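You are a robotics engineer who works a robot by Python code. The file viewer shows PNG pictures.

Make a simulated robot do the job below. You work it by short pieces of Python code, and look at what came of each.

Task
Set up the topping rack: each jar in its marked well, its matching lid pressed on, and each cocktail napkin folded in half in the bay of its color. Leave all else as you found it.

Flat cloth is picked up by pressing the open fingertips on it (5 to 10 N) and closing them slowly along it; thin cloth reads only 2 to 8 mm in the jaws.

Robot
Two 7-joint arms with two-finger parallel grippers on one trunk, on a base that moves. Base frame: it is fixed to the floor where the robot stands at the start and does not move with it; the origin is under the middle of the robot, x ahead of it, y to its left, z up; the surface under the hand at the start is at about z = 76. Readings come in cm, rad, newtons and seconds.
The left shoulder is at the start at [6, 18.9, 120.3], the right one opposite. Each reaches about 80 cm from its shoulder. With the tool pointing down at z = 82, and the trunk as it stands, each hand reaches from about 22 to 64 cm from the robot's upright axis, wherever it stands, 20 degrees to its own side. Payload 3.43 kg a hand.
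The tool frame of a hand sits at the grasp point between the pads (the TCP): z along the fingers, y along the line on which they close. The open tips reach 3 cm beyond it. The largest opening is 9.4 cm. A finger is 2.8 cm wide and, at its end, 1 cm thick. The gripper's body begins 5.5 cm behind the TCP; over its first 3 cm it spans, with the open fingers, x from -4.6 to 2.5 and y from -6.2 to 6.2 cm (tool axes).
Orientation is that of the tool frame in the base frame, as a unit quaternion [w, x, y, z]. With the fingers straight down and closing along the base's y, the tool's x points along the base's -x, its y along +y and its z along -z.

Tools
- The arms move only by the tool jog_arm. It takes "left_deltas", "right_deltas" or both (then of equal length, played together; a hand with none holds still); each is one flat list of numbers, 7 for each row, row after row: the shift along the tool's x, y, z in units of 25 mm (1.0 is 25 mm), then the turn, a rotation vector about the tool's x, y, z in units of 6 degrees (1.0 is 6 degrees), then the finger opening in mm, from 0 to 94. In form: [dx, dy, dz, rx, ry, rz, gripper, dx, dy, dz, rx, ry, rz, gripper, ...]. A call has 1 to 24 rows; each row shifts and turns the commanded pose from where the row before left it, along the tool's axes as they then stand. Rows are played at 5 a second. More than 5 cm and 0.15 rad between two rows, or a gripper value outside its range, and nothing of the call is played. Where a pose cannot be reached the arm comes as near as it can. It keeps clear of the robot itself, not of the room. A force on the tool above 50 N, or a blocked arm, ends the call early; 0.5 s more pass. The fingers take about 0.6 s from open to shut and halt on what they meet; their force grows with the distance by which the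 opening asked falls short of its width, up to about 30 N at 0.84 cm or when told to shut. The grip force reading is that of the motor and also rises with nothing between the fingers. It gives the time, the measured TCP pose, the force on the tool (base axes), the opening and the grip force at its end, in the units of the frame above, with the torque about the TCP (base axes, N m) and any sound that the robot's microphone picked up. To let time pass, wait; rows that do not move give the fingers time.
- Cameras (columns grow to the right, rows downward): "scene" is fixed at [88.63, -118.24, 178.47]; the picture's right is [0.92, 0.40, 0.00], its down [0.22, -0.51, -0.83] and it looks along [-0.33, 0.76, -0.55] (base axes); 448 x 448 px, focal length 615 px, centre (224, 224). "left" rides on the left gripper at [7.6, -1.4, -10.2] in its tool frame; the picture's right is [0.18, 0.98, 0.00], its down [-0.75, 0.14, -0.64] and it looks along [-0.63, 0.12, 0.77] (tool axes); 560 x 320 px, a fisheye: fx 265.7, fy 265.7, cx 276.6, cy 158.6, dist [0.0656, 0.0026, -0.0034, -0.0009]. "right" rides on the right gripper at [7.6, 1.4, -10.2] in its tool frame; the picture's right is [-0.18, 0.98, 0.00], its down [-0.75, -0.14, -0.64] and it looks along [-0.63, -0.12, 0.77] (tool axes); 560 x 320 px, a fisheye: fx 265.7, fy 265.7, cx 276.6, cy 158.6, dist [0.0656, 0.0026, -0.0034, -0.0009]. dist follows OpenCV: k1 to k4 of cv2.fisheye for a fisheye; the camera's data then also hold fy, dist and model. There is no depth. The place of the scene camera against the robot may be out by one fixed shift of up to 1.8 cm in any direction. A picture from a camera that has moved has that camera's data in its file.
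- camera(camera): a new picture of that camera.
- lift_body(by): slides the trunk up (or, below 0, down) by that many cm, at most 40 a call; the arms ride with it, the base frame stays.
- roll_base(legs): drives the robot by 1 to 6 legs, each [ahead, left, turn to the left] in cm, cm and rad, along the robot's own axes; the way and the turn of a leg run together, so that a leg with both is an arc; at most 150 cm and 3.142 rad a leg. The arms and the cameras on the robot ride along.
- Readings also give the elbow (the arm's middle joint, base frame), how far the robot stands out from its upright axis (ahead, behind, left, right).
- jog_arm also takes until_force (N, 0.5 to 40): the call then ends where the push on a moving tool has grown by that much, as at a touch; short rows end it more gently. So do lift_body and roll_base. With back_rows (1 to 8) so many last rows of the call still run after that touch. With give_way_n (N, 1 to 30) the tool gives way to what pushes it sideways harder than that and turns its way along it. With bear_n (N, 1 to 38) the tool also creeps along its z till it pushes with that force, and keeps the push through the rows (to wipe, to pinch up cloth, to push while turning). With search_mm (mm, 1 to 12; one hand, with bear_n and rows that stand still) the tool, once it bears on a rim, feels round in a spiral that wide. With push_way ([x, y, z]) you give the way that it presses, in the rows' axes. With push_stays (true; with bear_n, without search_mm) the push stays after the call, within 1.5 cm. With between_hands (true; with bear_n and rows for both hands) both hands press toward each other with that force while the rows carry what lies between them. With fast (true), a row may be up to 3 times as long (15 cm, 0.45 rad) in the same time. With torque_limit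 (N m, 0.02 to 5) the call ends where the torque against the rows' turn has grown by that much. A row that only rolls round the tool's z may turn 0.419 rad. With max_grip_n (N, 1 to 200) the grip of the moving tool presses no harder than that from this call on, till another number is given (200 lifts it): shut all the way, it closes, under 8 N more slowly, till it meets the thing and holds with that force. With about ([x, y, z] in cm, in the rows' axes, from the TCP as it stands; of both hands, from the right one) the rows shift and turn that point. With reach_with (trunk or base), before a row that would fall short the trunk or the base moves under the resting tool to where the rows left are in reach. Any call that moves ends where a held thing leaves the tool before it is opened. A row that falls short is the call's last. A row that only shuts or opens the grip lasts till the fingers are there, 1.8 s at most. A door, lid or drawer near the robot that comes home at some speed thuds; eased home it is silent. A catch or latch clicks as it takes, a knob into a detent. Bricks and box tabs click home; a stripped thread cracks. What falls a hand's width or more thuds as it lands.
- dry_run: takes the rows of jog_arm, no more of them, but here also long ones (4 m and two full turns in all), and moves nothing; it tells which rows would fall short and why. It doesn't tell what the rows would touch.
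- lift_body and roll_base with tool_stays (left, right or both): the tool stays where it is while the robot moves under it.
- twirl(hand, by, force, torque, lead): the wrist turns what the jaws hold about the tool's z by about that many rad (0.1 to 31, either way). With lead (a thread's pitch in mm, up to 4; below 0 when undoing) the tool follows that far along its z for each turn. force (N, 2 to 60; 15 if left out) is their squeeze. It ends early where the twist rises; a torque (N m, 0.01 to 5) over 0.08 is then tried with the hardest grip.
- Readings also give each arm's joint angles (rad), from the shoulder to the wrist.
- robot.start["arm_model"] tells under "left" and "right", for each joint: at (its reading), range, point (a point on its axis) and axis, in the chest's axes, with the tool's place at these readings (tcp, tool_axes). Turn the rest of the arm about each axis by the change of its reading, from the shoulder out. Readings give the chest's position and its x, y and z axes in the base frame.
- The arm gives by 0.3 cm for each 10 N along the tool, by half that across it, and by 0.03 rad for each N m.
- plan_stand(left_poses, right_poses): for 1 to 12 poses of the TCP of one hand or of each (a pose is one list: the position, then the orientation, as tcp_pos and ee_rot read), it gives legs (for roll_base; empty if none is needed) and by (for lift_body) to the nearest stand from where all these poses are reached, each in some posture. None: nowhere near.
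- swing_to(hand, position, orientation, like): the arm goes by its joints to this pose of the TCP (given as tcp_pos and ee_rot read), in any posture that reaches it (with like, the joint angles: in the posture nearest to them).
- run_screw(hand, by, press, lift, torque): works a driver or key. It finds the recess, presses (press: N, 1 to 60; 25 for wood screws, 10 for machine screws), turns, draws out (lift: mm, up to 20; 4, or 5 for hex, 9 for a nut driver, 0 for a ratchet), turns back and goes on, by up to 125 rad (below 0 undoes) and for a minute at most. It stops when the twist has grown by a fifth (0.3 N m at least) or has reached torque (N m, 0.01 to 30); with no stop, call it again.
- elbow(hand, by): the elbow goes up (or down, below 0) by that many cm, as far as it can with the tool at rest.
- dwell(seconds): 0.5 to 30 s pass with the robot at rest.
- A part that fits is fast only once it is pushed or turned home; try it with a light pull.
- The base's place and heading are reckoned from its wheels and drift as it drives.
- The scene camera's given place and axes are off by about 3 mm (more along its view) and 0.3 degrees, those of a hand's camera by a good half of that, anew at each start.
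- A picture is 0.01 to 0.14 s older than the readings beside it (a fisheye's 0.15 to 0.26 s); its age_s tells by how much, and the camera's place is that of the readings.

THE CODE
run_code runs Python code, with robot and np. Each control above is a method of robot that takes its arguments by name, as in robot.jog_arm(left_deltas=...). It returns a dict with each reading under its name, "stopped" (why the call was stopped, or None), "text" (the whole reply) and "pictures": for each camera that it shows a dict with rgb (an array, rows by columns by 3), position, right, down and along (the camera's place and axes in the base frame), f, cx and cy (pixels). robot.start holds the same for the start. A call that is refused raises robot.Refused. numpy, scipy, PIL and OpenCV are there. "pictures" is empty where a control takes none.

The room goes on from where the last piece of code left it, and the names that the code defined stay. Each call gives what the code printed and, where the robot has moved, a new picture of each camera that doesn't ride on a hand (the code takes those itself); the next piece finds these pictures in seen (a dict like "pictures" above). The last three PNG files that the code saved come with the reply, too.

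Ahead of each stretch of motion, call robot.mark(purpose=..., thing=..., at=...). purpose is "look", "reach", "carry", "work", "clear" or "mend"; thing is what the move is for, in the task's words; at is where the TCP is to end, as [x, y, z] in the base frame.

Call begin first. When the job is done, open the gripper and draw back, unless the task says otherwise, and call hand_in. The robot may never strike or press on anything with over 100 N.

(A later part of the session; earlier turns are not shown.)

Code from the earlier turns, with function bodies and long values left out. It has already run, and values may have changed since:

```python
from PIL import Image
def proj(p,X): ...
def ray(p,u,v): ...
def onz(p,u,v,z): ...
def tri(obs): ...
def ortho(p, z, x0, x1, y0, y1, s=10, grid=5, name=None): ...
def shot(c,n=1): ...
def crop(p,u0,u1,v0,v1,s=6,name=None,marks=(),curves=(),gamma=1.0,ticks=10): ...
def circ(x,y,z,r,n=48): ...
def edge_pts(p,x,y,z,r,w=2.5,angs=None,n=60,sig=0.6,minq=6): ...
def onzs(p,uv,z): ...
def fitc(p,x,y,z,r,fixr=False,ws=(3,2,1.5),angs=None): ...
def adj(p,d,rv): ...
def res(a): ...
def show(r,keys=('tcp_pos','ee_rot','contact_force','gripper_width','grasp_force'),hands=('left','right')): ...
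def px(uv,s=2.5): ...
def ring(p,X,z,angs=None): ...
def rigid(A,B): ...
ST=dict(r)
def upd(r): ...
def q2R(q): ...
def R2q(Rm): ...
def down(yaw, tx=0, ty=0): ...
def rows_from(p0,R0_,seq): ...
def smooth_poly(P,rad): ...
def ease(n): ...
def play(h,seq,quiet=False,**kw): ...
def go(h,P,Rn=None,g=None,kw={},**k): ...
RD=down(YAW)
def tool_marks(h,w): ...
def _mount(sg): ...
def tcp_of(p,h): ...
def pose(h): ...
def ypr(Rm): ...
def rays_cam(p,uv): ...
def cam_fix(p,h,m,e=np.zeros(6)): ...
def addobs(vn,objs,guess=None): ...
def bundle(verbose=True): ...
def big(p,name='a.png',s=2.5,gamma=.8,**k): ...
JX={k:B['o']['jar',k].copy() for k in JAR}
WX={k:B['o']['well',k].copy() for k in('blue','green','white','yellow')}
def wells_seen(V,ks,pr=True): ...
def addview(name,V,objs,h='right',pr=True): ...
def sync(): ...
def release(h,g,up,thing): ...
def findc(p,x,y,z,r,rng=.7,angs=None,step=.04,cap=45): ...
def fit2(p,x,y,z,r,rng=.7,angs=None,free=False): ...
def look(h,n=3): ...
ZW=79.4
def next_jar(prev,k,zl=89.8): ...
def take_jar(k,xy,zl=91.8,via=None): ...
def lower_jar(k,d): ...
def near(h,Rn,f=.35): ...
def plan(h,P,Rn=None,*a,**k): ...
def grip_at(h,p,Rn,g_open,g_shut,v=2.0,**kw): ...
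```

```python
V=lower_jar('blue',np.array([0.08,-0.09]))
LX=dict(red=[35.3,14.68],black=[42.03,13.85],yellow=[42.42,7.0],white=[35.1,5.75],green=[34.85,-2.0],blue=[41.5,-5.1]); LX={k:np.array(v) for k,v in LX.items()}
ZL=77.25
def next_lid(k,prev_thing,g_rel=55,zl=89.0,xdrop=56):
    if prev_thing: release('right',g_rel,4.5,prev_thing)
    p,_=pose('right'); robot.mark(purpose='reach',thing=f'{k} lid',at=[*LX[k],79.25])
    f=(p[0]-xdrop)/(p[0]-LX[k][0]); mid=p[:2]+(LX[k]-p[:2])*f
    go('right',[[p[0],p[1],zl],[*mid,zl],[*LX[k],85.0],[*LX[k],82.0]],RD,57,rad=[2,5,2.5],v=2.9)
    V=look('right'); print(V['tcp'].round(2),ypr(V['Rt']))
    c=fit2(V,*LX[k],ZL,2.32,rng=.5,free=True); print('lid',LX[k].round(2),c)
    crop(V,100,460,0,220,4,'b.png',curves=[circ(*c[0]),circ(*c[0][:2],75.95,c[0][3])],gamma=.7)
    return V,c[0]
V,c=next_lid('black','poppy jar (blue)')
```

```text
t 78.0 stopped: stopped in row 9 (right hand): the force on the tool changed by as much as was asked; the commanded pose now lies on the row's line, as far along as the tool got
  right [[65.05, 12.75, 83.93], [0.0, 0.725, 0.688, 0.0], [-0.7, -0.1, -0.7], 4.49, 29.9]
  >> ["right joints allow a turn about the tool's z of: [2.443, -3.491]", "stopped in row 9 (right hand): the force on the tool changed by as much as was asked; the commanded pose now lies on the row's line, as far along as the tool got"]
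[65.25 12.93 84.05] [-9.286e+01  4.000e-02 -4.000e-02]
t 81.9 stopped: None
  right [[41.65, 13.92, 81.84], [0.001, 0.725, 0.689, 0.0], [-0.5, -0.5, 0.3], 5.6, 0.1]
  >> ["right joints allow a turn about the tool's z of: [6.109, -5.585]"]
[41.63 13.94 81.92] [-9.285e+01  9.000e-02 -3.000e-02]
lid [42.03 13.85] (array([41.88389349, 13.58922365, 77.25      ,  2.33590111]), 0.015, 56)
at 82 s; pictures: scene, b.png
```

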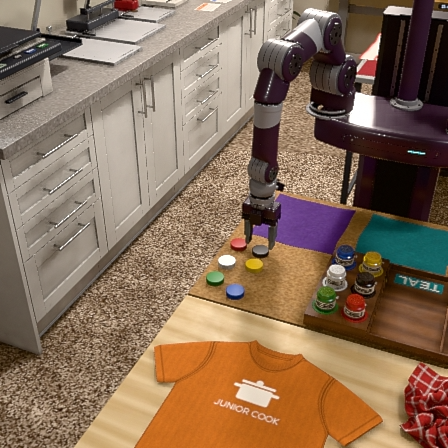

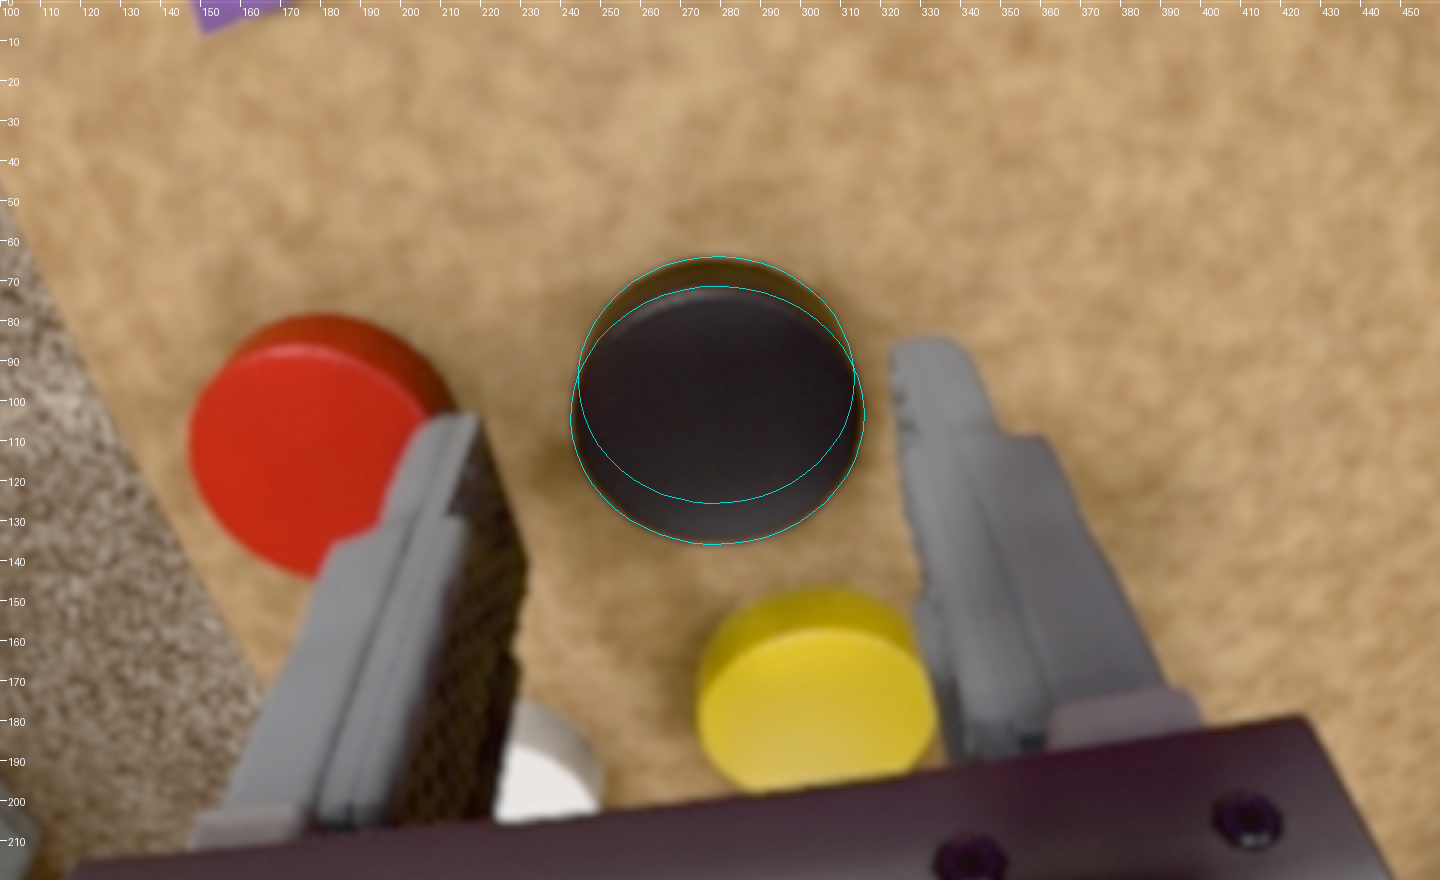

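```python
WX.update(black=np.array([71.85,3.54]),white=np.array([64.8,3.85]),green=np.array([64.45,-5.42]),red=np.array([71.58,-5.65]),yellow=np.array([72.2,12.75]),blue=np.array([65.13,13.06]))
def take_lid(k,xy,zp=89.6):
    grip_at('right',[*xy,79.25],RD,57,30,v=1.4)
    V=look('right',2); t=V['tcp']; c=fit2(V,t[0],t[1],t[2]-2.0,2.32,rng=.6,angs=np.r_[35:146:4,215:326:4]); off=c[0][:2]-t[:2]
    print('tcp',t.round(2),'in hand',off.round(2),c[1:])
    if not(4.3<ST['right_gripper_width']<4.9) or np.abs(off).max()>.5: big(V); raise Exception('grip odd')
    robot.mark(purpose='carry',thing=f'{k} lid',at=[*WX[k],86.3])
    w=WX[k]-off; f=(55-t[0])/(w[0]-t[0]); mid=t[:2]+(w-t[:2])*f
    go('right',[[t[0],t[1],84],[*mid,90.3],[*w,90.3],[*w,zp]],RD,rad=[3,5,.7],v=2.9)
    return lid_check(k,off)
def lid_check(k,off):
    V=look('right',4); t=V['tcp']; print(t.round(2),ypr(V['Rt']))
    cl=fit2(V,*(t[:2]+off),t[2]-2.0,2.32,rng=.3,angs=np.r_[35:146:4,215:326:4],free=True)
    cw=fit2(V,*WX[k],ZW,3.12,angs=np.arange(10,172,3),rng=.4)
    cj=fit2(V,*cw[0][:2],83.85,1.87,angs=np.arange(40,142,3),rng=.25)
    print('lid',cl,'\nring',cw,'\njar top',cj,'\n d ring',(cw[0][:2]-cl[0][:2]).round(2),'d top',(cj[0][:2]-cl[0][:2]).round(2))
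    crop(V,190,370,10,180,7,'b.png',curves=[circ(*cl[0]),circ(*cl[0][:2],t[2]-3.3,cl[0][3]),circ(*cw[0]),circ(*cj[0])],gamma=.6)
    crop(V,190,370,10,180,7,'a.png',gamma=.6)
    return V,cw[0][:2]-cl[0][:2],cj[0][:2]-cl[0][:2]
V,d1,d2=take_lid('black',[41.88,13.57])
```

```text
t 83.3 stopped: None
  right [[41.91, 13.57, 79.12], [0.001, 0.725, 0.689, 0.001], [-0.3, 0.0, -0.8], 4.56, 30.2]
  >> ["right joints allow a turn about the tool's z of: [6.109, -5.585]"]
tcp [41.89 13.78 79.09] in hand [ 0.   -0.14] (0.019, 49)
t 87.1 stopped: None
  right [[72.1, 3.33, 89.55], [-0.001, 0.724, 0.69, 0.001], [0.0, -0.4, -0.5], 4.53, 30.4]
  >> ["right joints allow a turn about the tool's z of: [2.443, -3.491]"]
[72.17  3.42 89.63] [-9.275e+01 -1.000e-02  6.000e-02]
lid (array([72.13929852,  3.28157622, 87.63220535,  2.32995286]), 0.013, 52) 
ring (array([71.88492698,  3.437524  , 79.4       ,  3.12      ]), 0.015, 54) 
jar top (array([71.91827283,  3.55993611, 83.85      ,  1.87      ]), 0.028, 25) 
 d ring [-0.25  0.16] d top [-0.22  0.28]
at 87 s; pictures: scene, b.png, a.png
```

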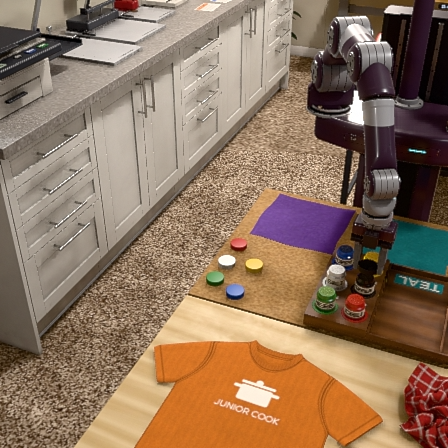

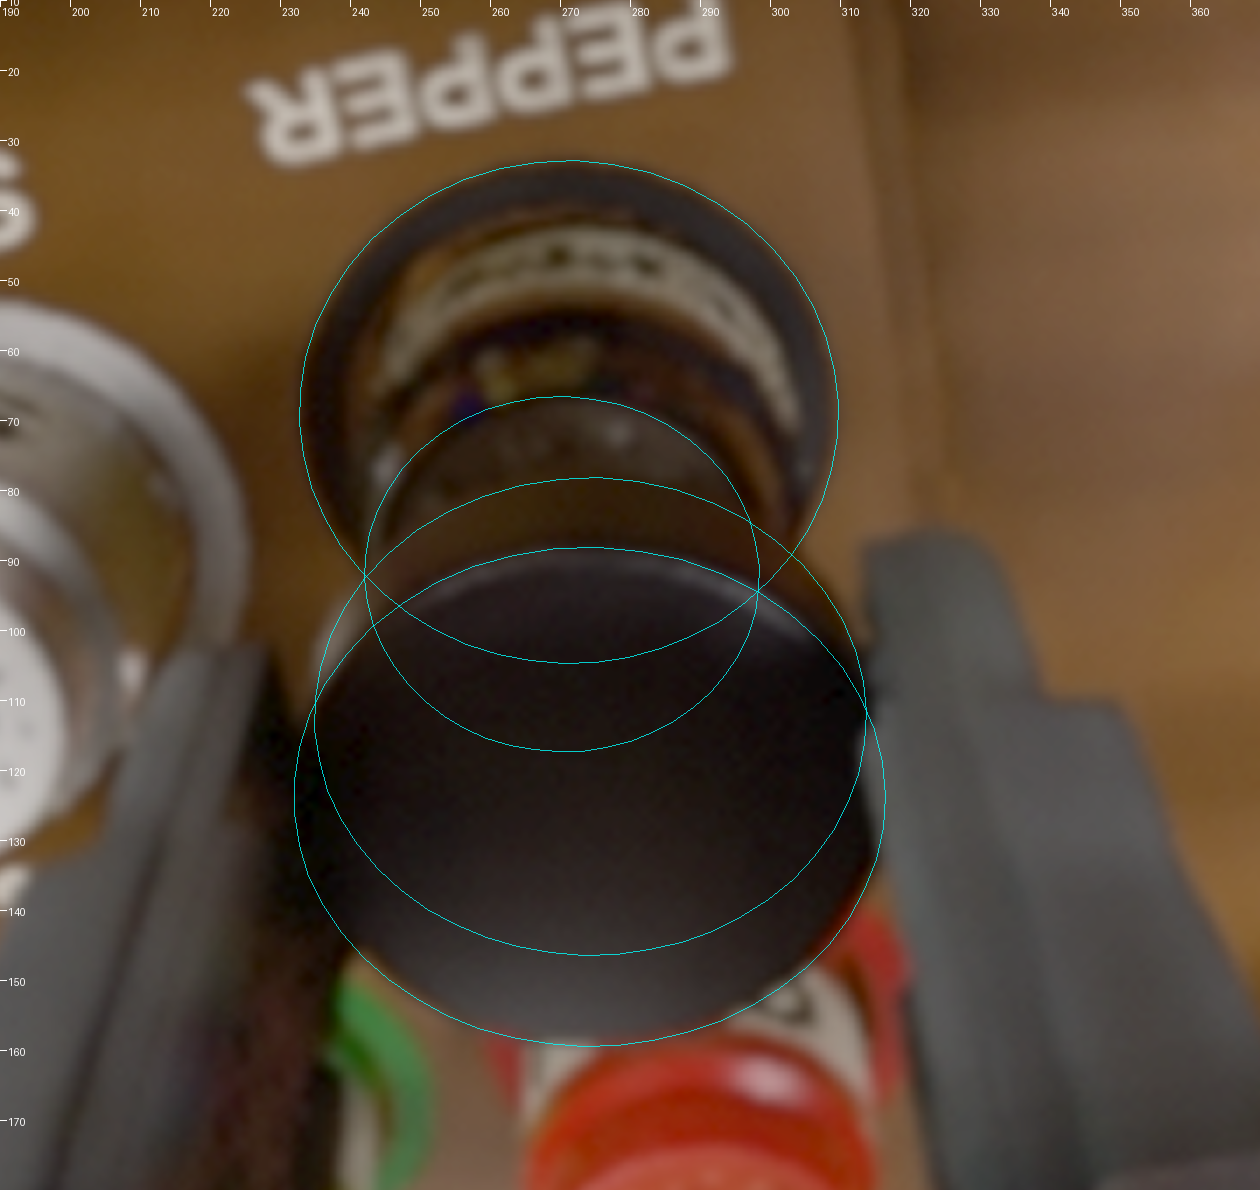

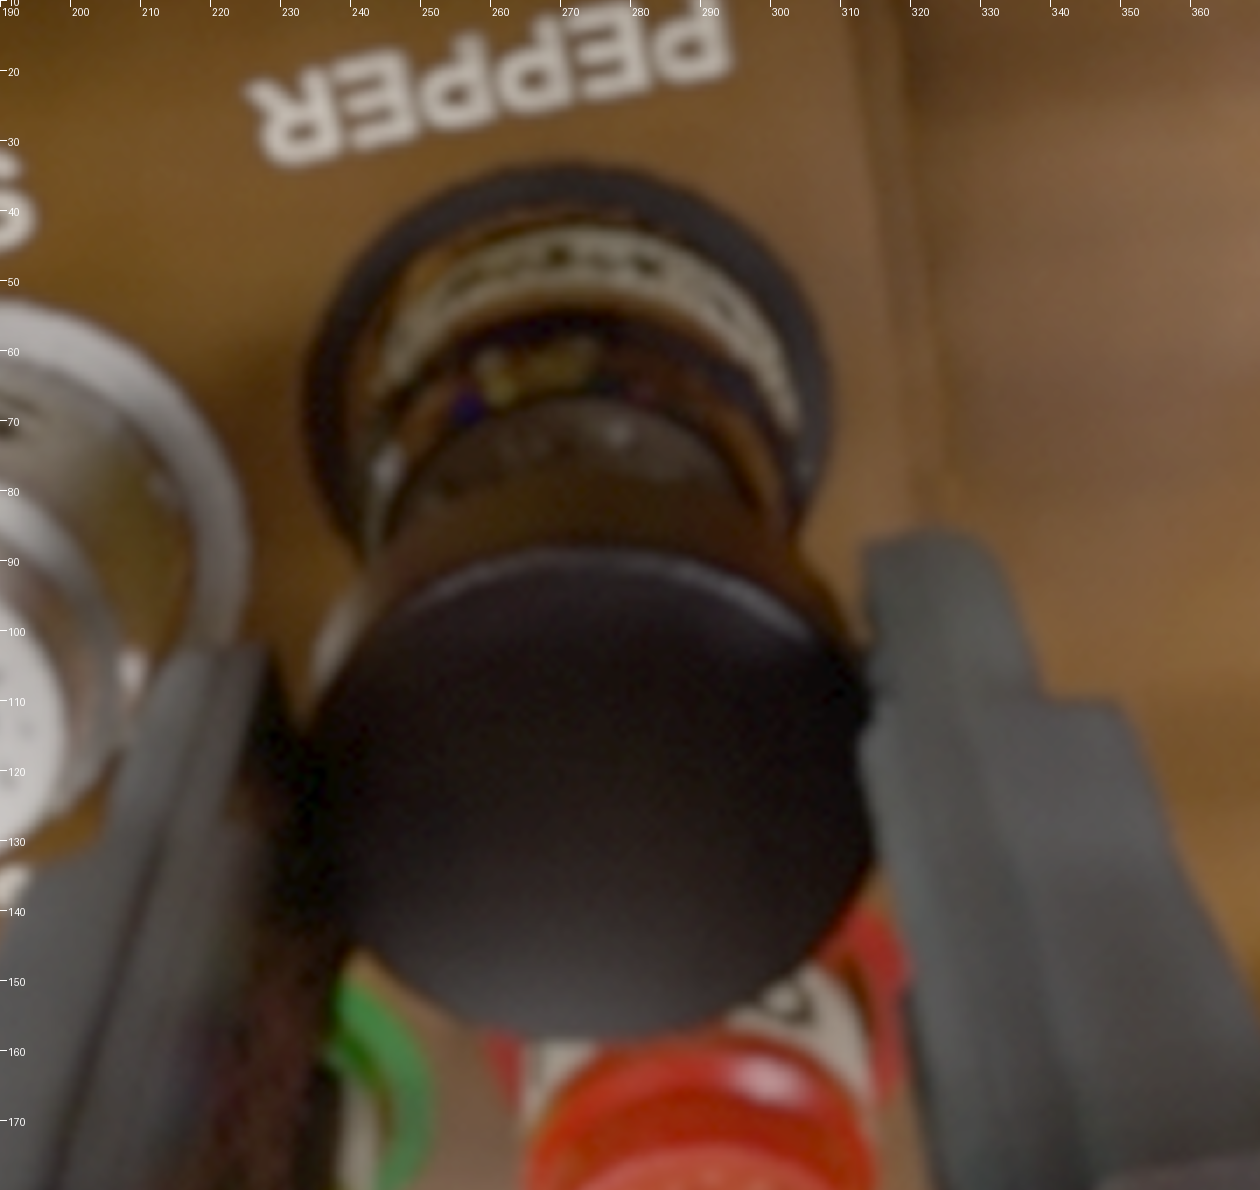

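```python
def set_lid(k,d,uf=5):
    p,Rm=pose('right'); xy=p[:2]+d
    seq=[(np.r_[xy,z],Rm,30) for z in (p[2]-.3,88.8,88.3,87.8,87.4,87.1,86.8,86.5,86.25,86.0,85.75,85.5)]
    play('right',seq,until_force=uf)
    V=look('right'); print(V['tcp'].round(2),ypr(V['Rt'])); return V
V=set_lid('black',np.array([-0.23,0.18]))
crop(V,190,370,10,180,7,'a.png',gamma=.6)
```

```text
t 89.9 stopped: stopped in row 11 (right hand): the force on the tool changed by as much as was asked; the commanded pose now lies on the row's line, as far along as the tool got
  right [[71.84, 3.46, 86.12], [0.0, 0.725, 0.689, 0.002], [1.0, 0.4, -0.6], 4.53, 30.4]
  >> ["right joints allow a turn about the tool's z of: [2.443, -3.491]", "stopped in row 11 (right hand): the force on the tool changed by as much as was asked; the commanded pose now lies on the row's line, as far along as the tool got"]
[71.81  3.7  86.37] [-9.279e+01  1.000e-01  4.000e-02]
at 90 s; pictures: scene, a.png
```

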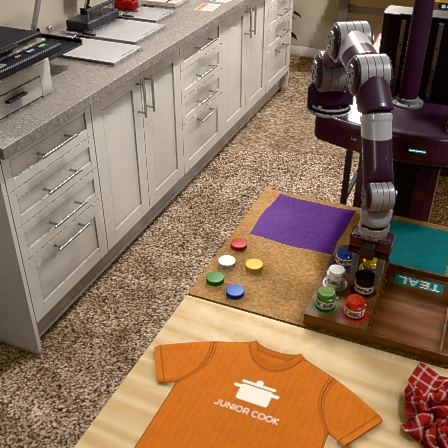

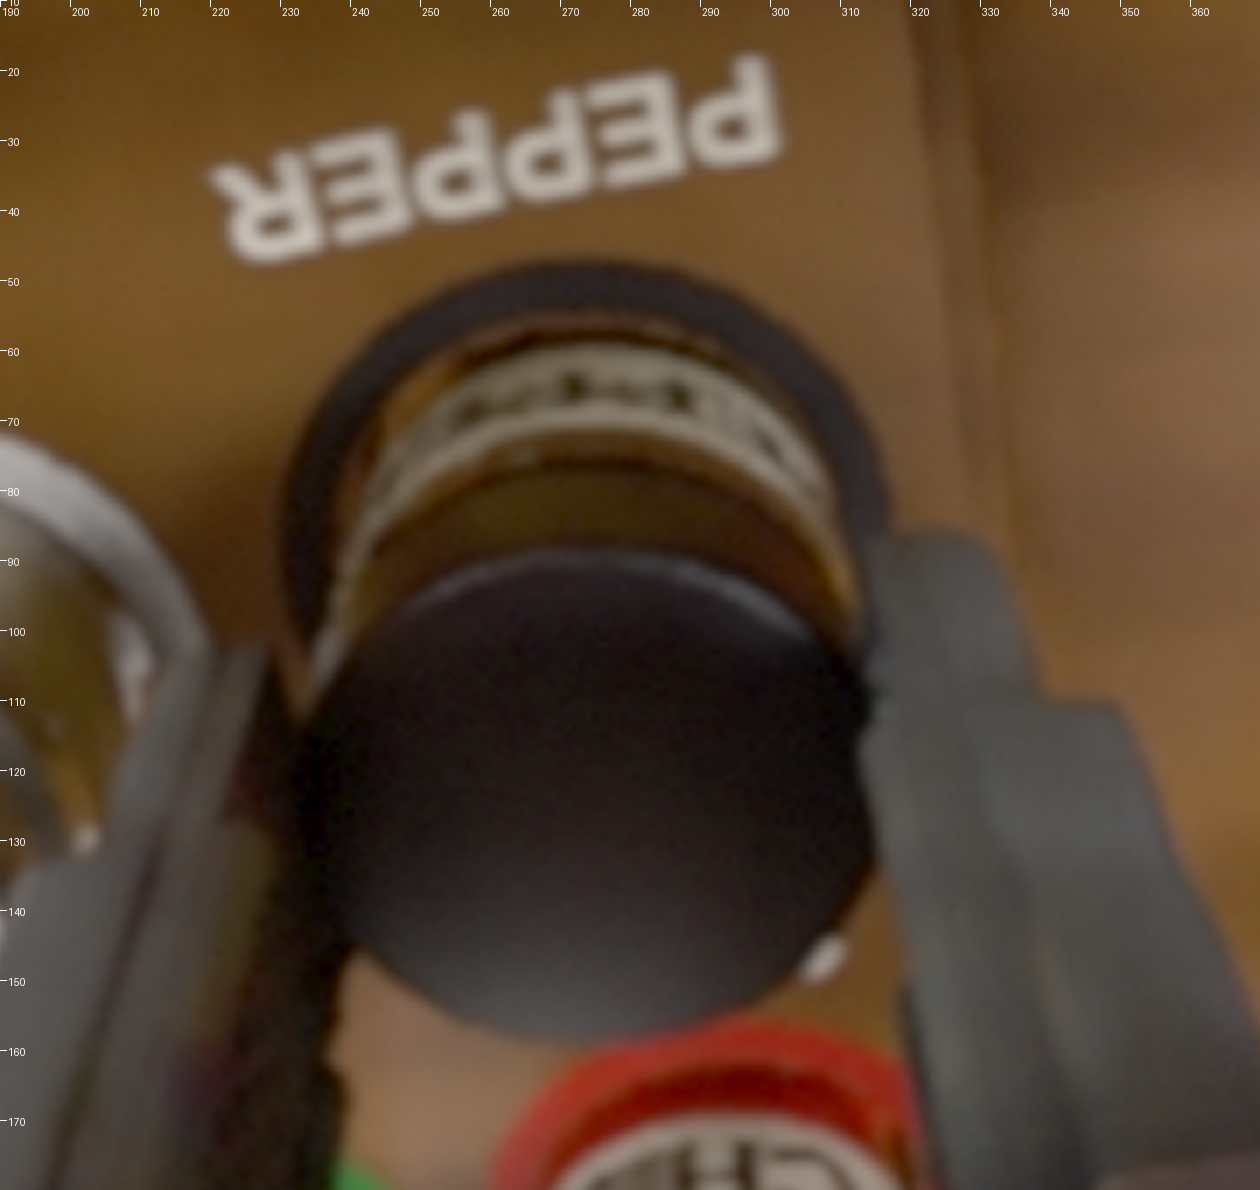

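```python
robot.mark(purpose='work',thing='black lid',at=[*V['tcp'][:2],86.0])
r=upd(robot.jog_arm(right_deltas=[0,0,0,0,0,0,30]*5,bear_n=25)); print(r['text'])
Vp=look('right'); print(Vp['tcp'].round(2),ypr(Vp['Rt']))
crop(Vp,190,370,10,180,7,'a.png',gamma=.6)
```

```text
clock: 91.0
left_tcp_pos: [97.17, 10.37, 97.33]
left_ee_rot: [-0.001, 0.725, 0.689, 0.0]
left_contact_force: [-0.7, -0.6, -0.5]
left_mean force: [0.03, 0.02, 0.07]
left_wrist_torque: [-0.04, 0.0, -0.02]
left_gripper_width: 9.39
left_grasp_force: 0.1
left_joint angles: [0.307, 0.449, 0.339, 2.091, 0.0, 0.265, -0.307]
left_elbow: [94.44, 20.31, 143.22]
right_tcp_pos: [71.93, 3.52, 86.08]
right_ee_rot: [0.001, 0.725, 0.689, 0.001]
right_contact_force: [-1.3, 3.6, 24.3]
right_mean force: [-0.41, 2.4, 17.95]
right_wrist_torque: [0.15, 0.02, 0.0]
right_gripper_width: 4.53
right_grasp_force: 29.9
right_joint angles: [-0.534, 0.798, 0.724, 1.11, 0.007, 0.508, 0.527]
right_elbow: [64.05, 18.0, 128.28]
right joints allow a turn about the tool's z of: [2.443, -3.491]
trunk travel left (down, up): [-77.3, 21.7]
robot x, y, heading: [70.82, 47.18, -1.623]
stands out: [48.9, 25.4, 34.5, 27.8]
chest position: [70.96, 47.26, 120.04]
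chest axes: [[-0.05, -0.9987, 0.0006], [0.9987, -0.05, -0.0007], [0.0007, 0.0006, 1.0]]
heard: snap
[72.01  3.72 86.16] [-9.282e+01  2.300e-01 -3.000e-02]
at 91 s; pictures: scene, a.png
```

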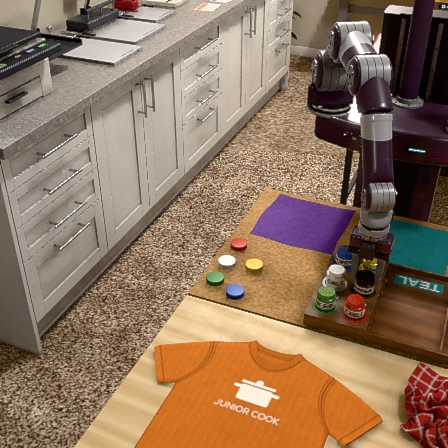

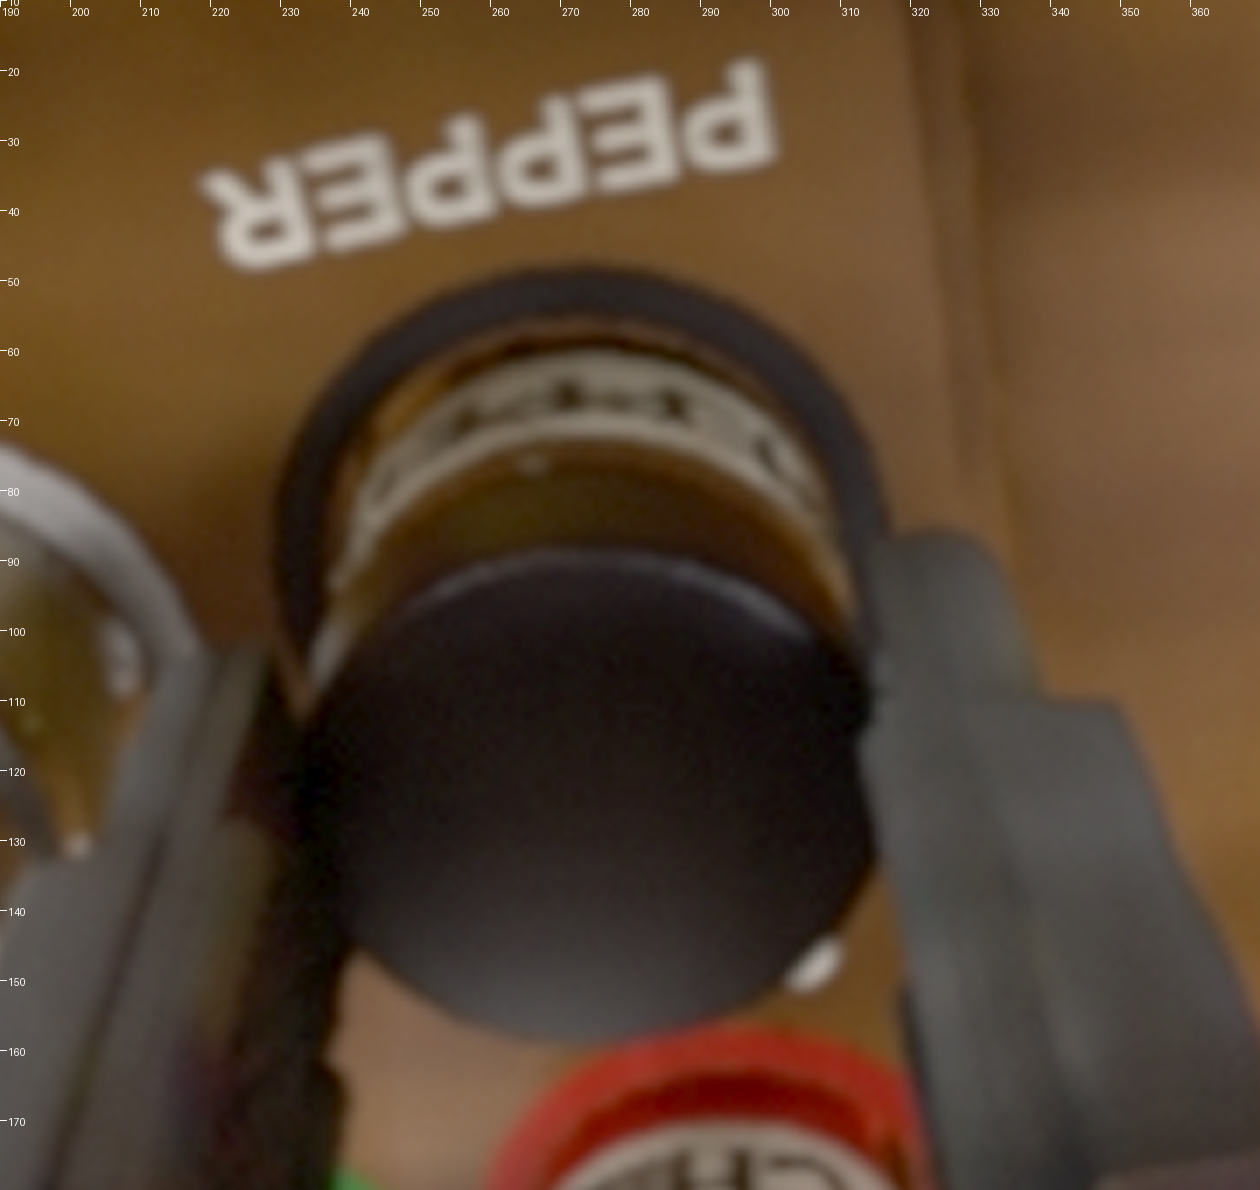

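```python
print(robot.camera(camera='right')['text'][:600])
r=upd(robot.jog_arm(right_deltas=[0,0,-.12,0,0,0,30]*2+[0,0,0,0,0,0,30]*3)); show(r,keys=('tcp_pos','contact_force','mean force','gripper_width'),hands=('right',)); print([l for l in r['text'].split('\n') if 'heard' in l])
Vq=look('right'); print(Vq['tcp'].round(2),ypr(Vq['Rt']))
def pair(A,Bq,name='a.png'):
    a=crop(A,215,335,30,170,6,gamma=.6); b=crop(Bq,215,335,30,170,6,gamma=.6); I=Image.new('RGB',(a.width*2,a.height)); I.paste(a,(0,0)); I.paste(b,(a.width,0)); I.save(name)
pair(Vp,Vq)
```

```text
taken
t 92.1 stopped: None
  right [[71.92, 3.52, 86.08], [0.6, 1.8, 12.8], [0.29, 2.22, 12.57], 4.53]
[]
[72.    3.72 86.16] [-92.81   0.25   0.  ]
at 92 s; pictures: scene, a.png
```

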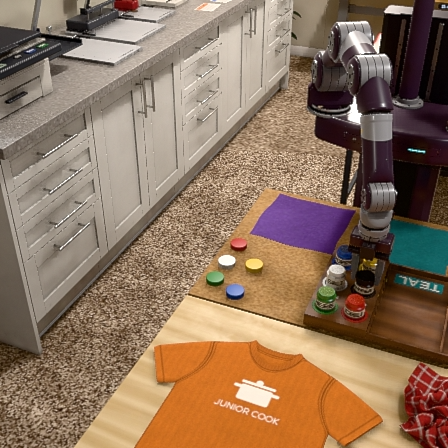

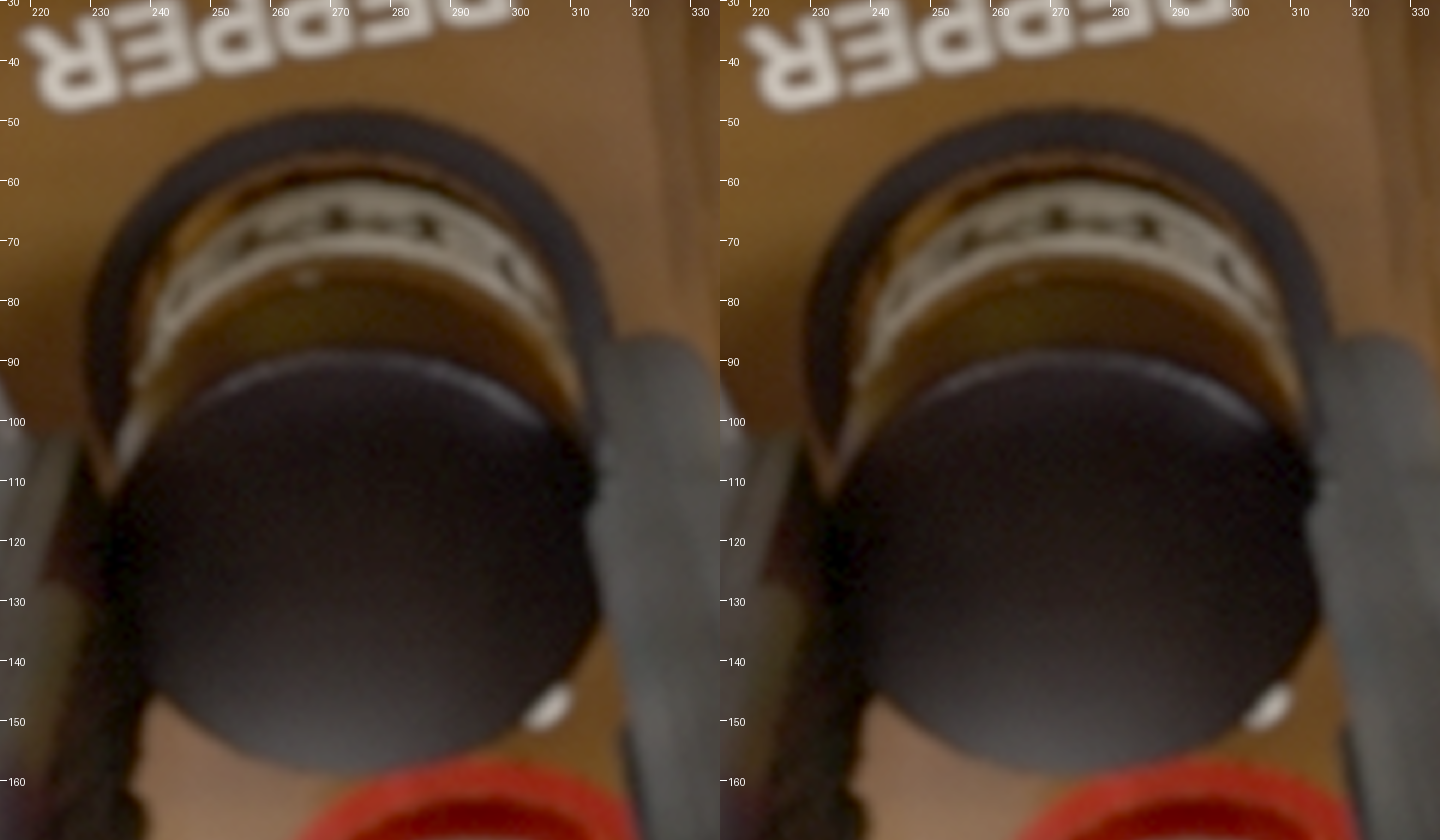

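```python
r=upd(robot.jog_arm(right_deltas=[0,0,-.15,0,0,0,30]*3+[0,0,0,0,0,0,30]*3)); show(r,keys=('tcp_pos','contact_force','mean force','gripper_width'),hands=('right',)); print([l for l in r['text'].split('\n') if 'heard' in l])
Vq=look('right'); print(Vq['tcp'].round(2),ypr(Vq['Rt']))
pair(Vp,Vq)
```

```text
t 93.4 stopped: None
  right [[71.97, 3.65, 86.79], [0.2, 0.0, -0.4], [0.12, -0.17, -1.28], 4.54]
[]
[71.96  3.78 86.88] [-9.285e+01 -1.000e-02  8.000e-02]
at 93 s; pictures: scene, a.png
```

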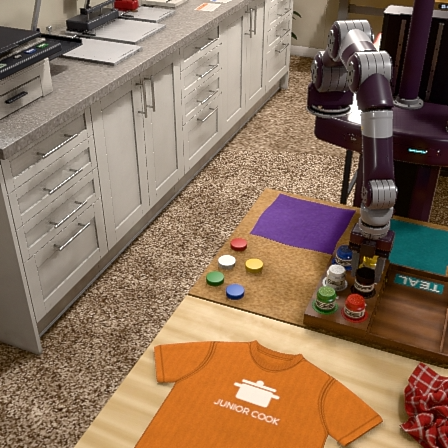

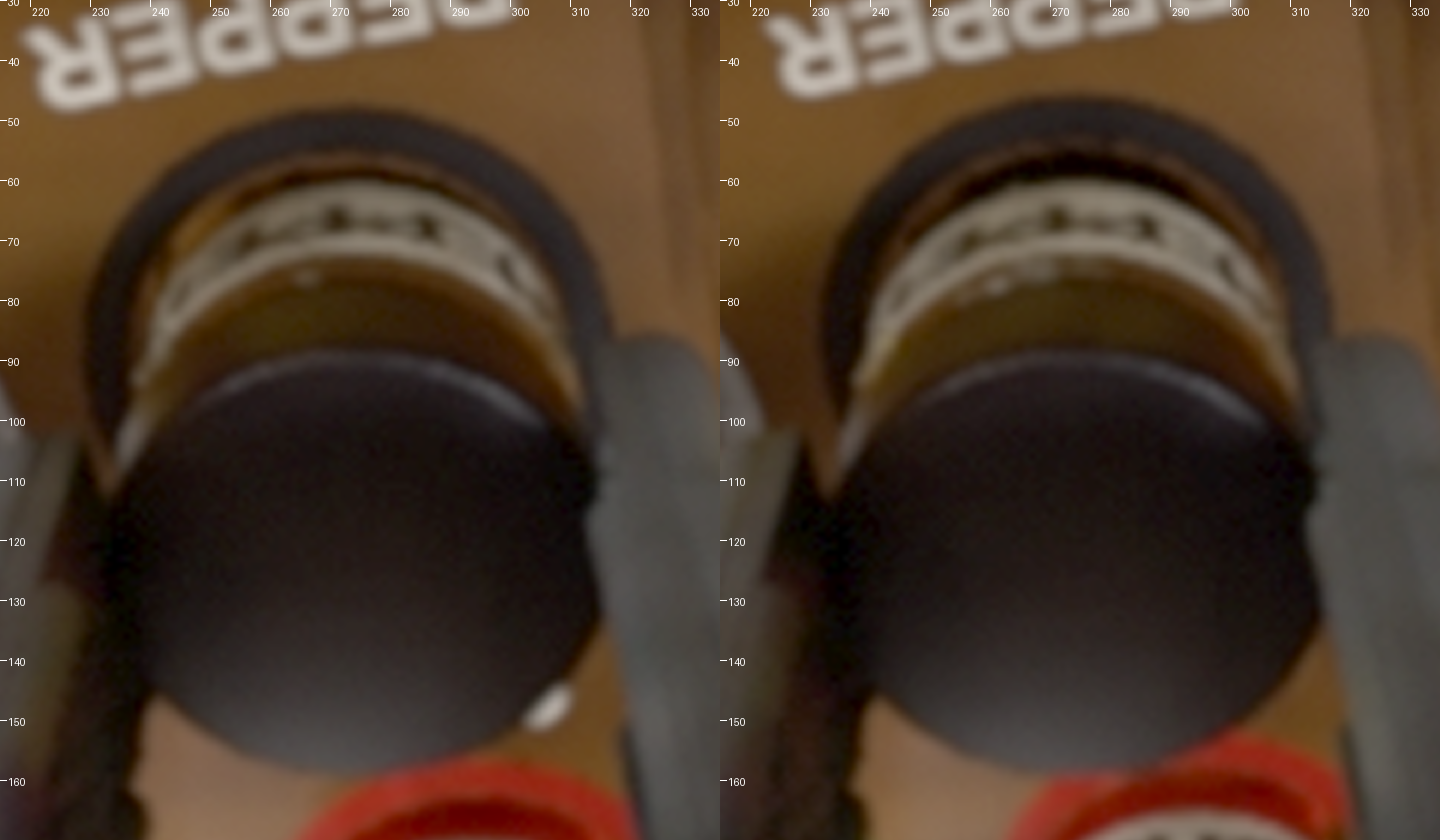

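```python
def set_back(dz):
    r=upd(robot.jog_arm(right_deltas=[0,0,dz/2.5/2,0,0,0,30]*2+[0,0,0,0,0,0,30])); show(r,keys=('tcp_pos','contact_force'),hands=('right',))
set_back(0.72)
LX['yellow']=np.array([42.35,6.85]); 
V,c=next_lid('yellow','black lid',g_rel=56,zl=89.6)
```

```text
t 94.3 stopped: None
  right [[71.86, 3.62, 86.08], [-1.4, 0.7, -0.2]]
t 98.7 stopped: None
  right [[41.97, 6.66, 81.59], [-0.001, 0.724, 0.69, 0.002], [0.6, 0.4, 0.5], 5.64, 0.0]
  >> ["right joints allow a turn about the tool's z of: [3.142, -2.793]"]
[42.    6.83 81.71] [-9.275e+01 -8.000e-02  1.200e-01]
lid [42.35  6.85] (array([42.41082631,  7.00607266, 77.25      ,  2.33276723]), 0.009, 59)
at 99 s; pictures: scene, b.png
```

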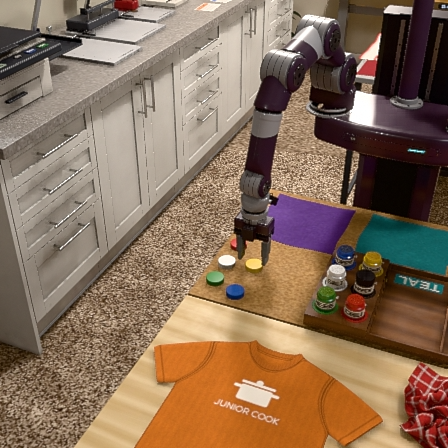

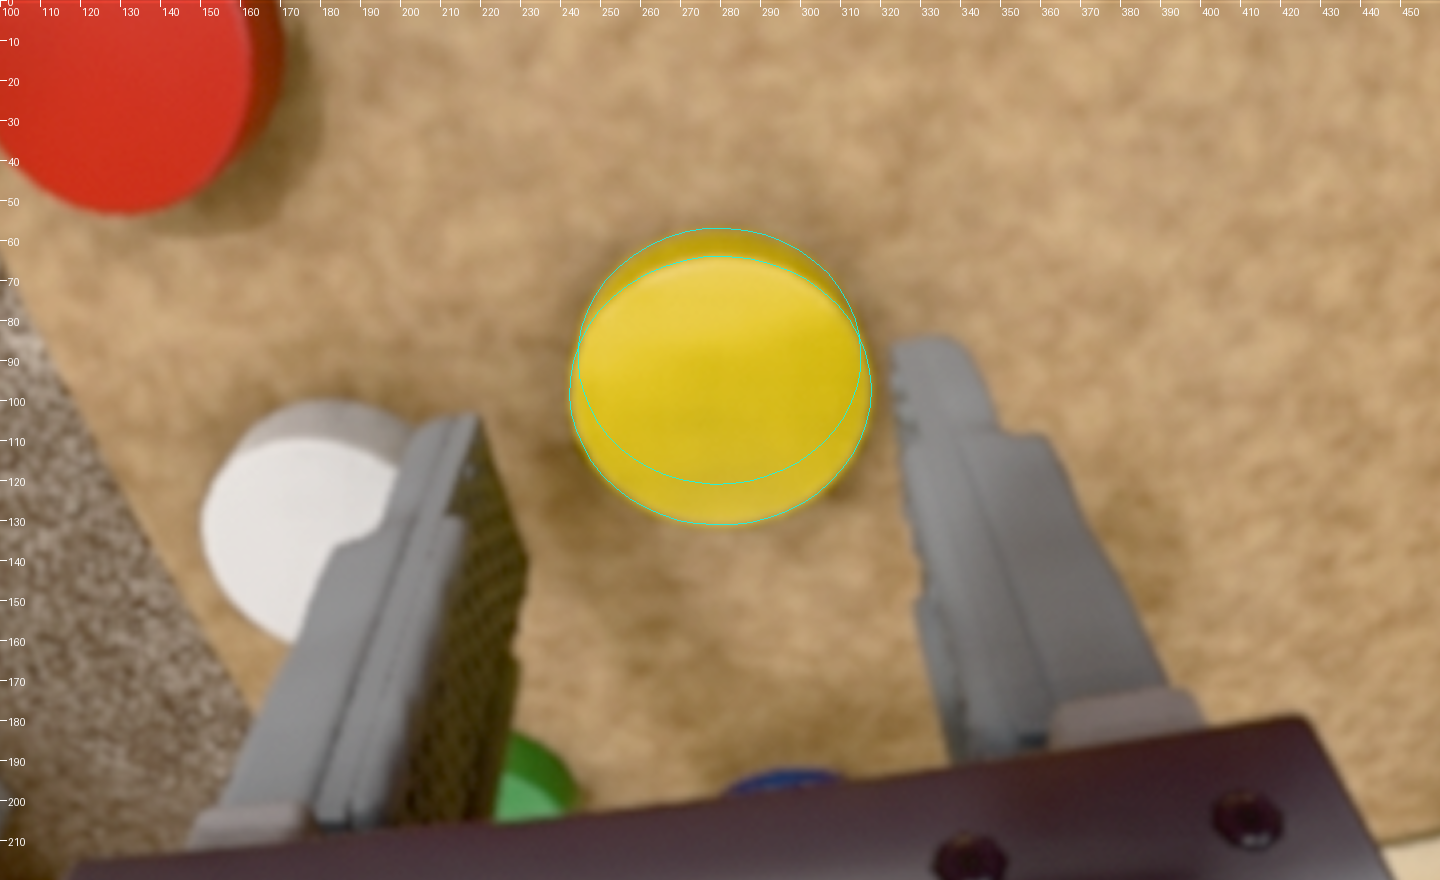

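```python
V,d1,d2=take_lid('yellow',[42.38,6.95])
```

```text
t 100.3 stopped: None
  right [[42.51, 6.67, 79.1], [0.002, 0.725, 0.689, 0.002], [0.3, 0.4, -0.2], 4.58, 30.0]
  >> ["right joints allow a turn about the tool's z of: [3.142, -2.793]"]
tcp [42.55  6.9  79.19] in hand [ 0.05 -0.01] (0.034, 48)
t 104.1 stopped: None
  right [[72.09, 12.47, 89.61], [0.001, 0.725, 0.689, 0.001], [0.2, -0.5, 1.0], 4.58, 29.4]
  >> ["right joints allow a turn about the tool's z of: [2.269, -3.665]"]
[72.28 12.73 89.71] [-9.282e+01  3.000e-02 -1.500e-01]
lid (array([72.28045895, 12.65776367, 87.70822377,  2.36808978]), 0.022, 36) 
ring (array([72.44909973, 12.79442048, 79.4       ,  3.12      ]), 0.015, 54) 
jar top (array([72.51192973, 12.73589116, 83.85      ,  1.87      ]), 0.014, 22) 
 d ring [0.17 0.14] d top [0.23 0.08]
at 104 s; pictures: scene, b.png, a.png
```

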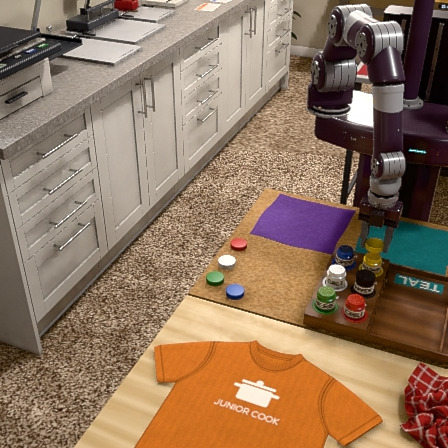

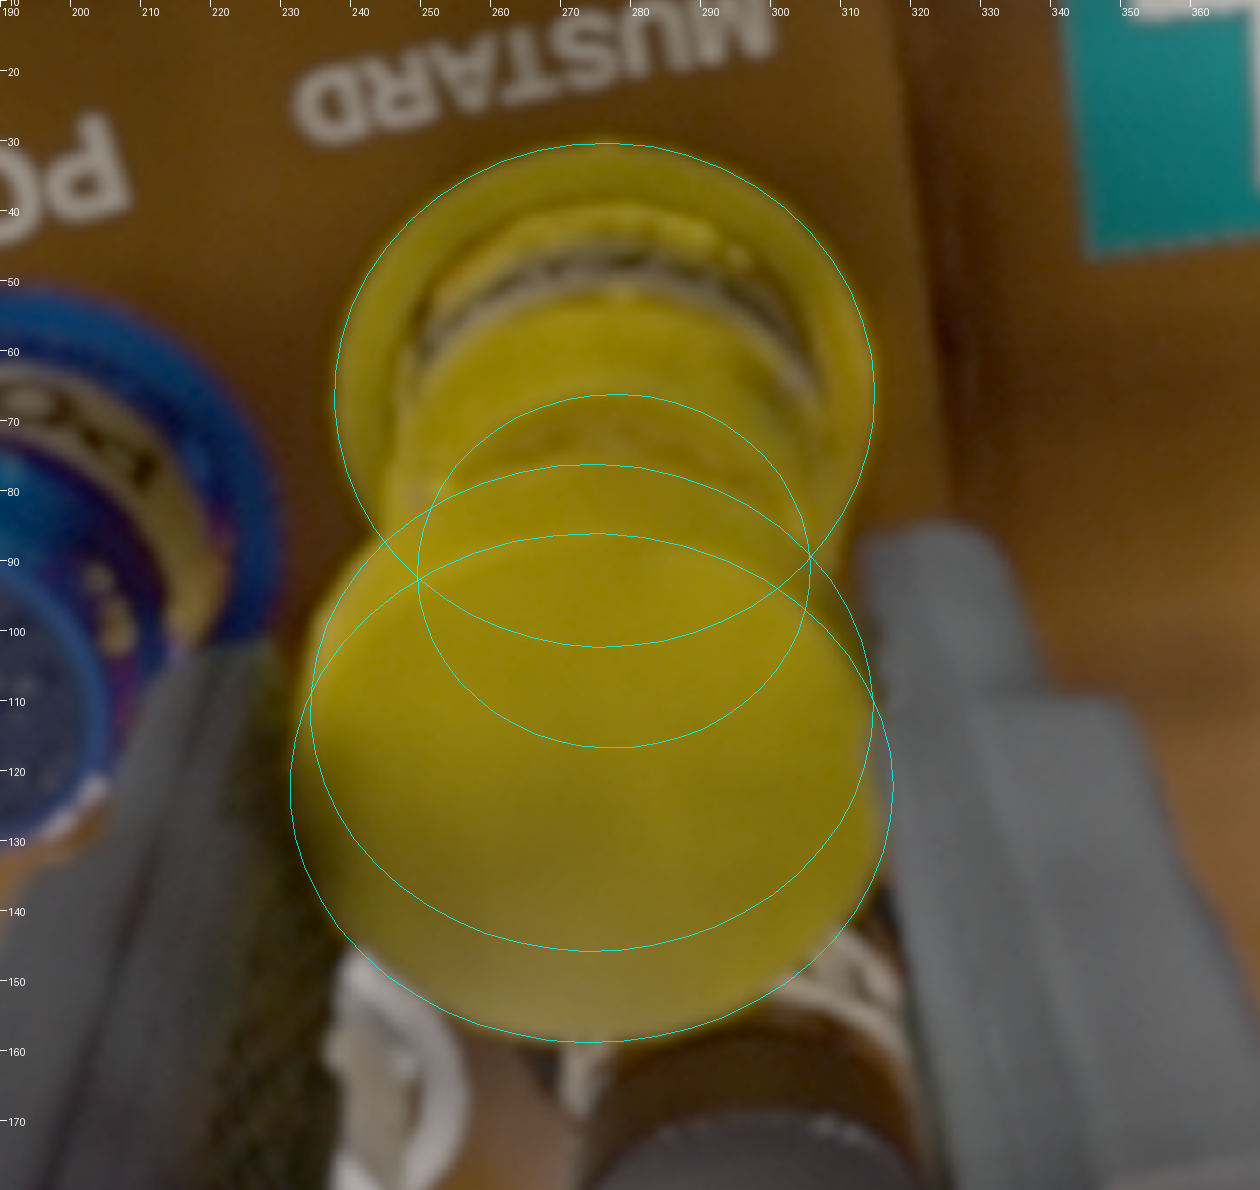

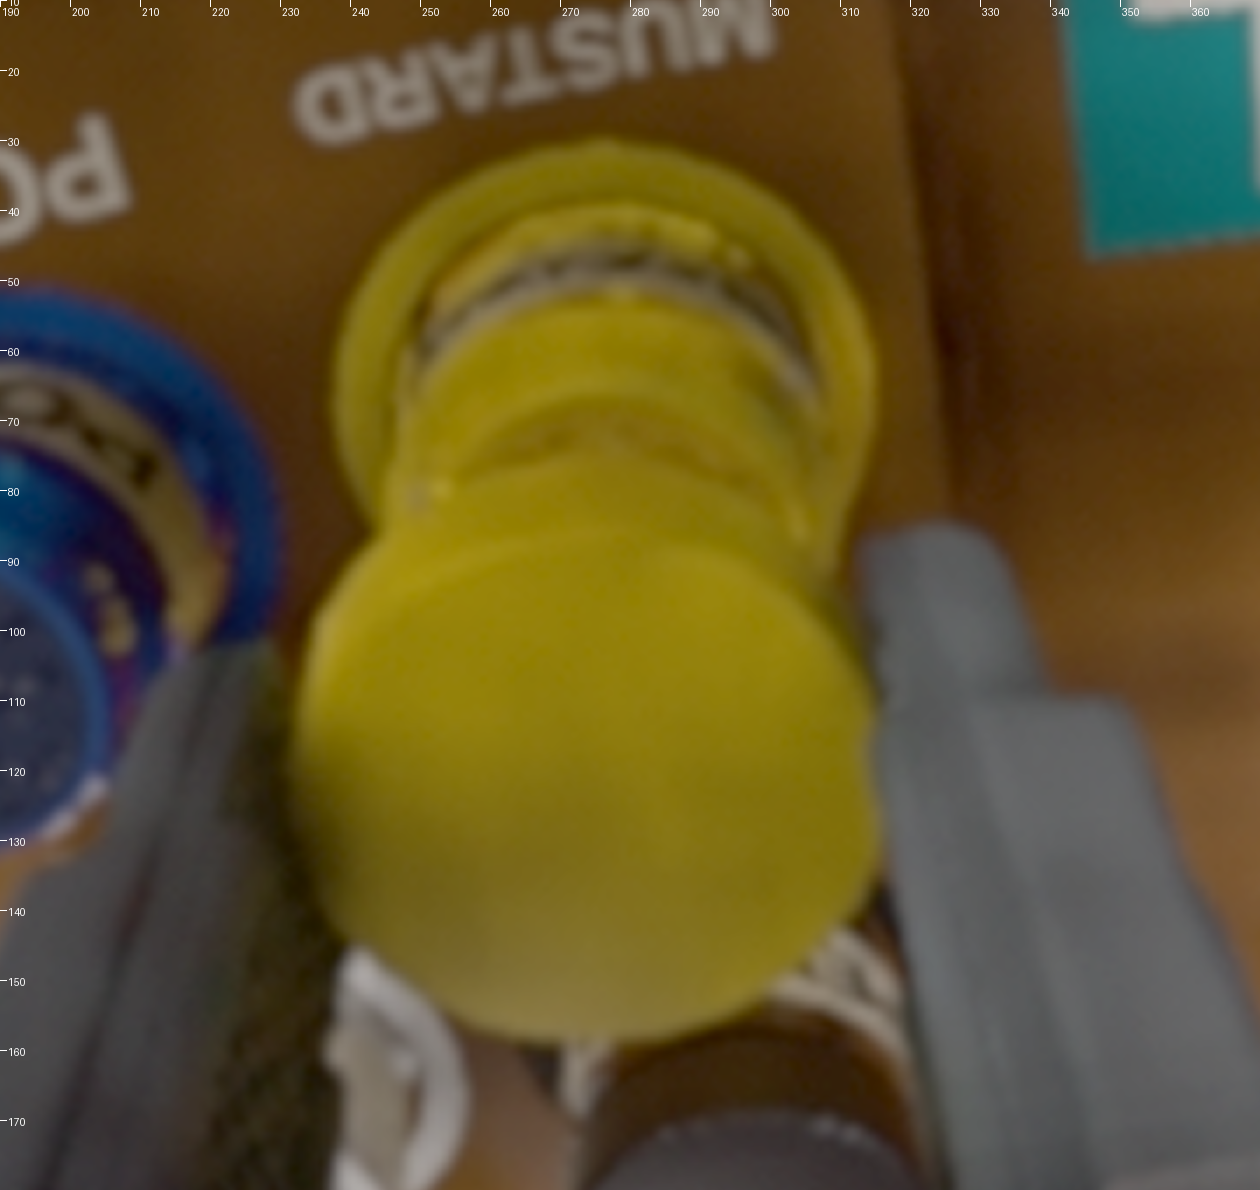

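```python
def heard(r): return [l for l in r['text'].split('\n') if 'heard' in l]
def press_lid(k,d):
    V=set_lid(k,d)
    if V['tcp'][2]>86.8: crop(V,190,370,10,180,7,'a.png',gamma=.6); raise Exception('lid on the rim?')
    robot.mark(purpose='work',thing=f'{k} lid',at=[*V['tcp'][:2],86.1])
    r=upd(robot.jog_arm(right_deltas=[0,0,0,0,0,0,30]*5,bear_n=25)); show(r,keys=('tcp_pos','contact_force'),hands=('right',)); h=heard(r); print(h)
    Vp=look('right')
    if not h: crop(Vp,190,370,10,180,7,'a.png',gamma=.6); raise Exception('no snap')
    r=upd(robot.jog_arm(right_deltas=[0,0,-.165,0,0,0,30]*4+[0,0,0,0,0,0,30]*3)); show(r,keys=('tcp_pos','mean force'),hands=('right',)); print(heard(r))
    Vq=look('right'); print('rise',(Vq['tcp']-Vp['tcp']).round(2)); pair(Vp,Vq)
    return Vq['tcp'][2]-Vp['tcp'][2]
dz=press_lid('yellow',np.array([0.2,0.1]))
```

```text
t 106.3 stopped: stopped in row 8 (right hand): the force on the tool changed by as much as was asked; the commanded pose now lies on the row's line, as far along as the tool got
  right [[72.28, 12.74, 87.05], [0.001, 0.725, 0.689, 0.001], [0.1, -0.5, 0.6], 4.58, 29.8]
  >> ["right joints allow a turn about the tool's z of: [2.269, -3.665]", "stopped in row 8 (right hand): the force on the tool changed by as much as was asked; the commanded pose now lies on the row's line, as far along as the tool got"]
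[72.36 12.78 87.16] [-9.274e+01  1.100e-01 -6.000e-02]
Traceback (most recent call last):
  File "code42", line 13, in <module>
    dz=press_lid('yellow',np.array([0.2,0.1]))
  File "code42", line 5, in press_lid
    if V['tcp'][2]>86.8: crop(V,190,370,10,180,7,'a.png',gamma=.6); raise Exception('lid on the rim?')
                                                                    ^^^^^^^^^^^^^^^^^^^^^^^^^^^^^^^^^^
Exception: lid on the rim?
at 106 s; pictures: scene, a.png
```

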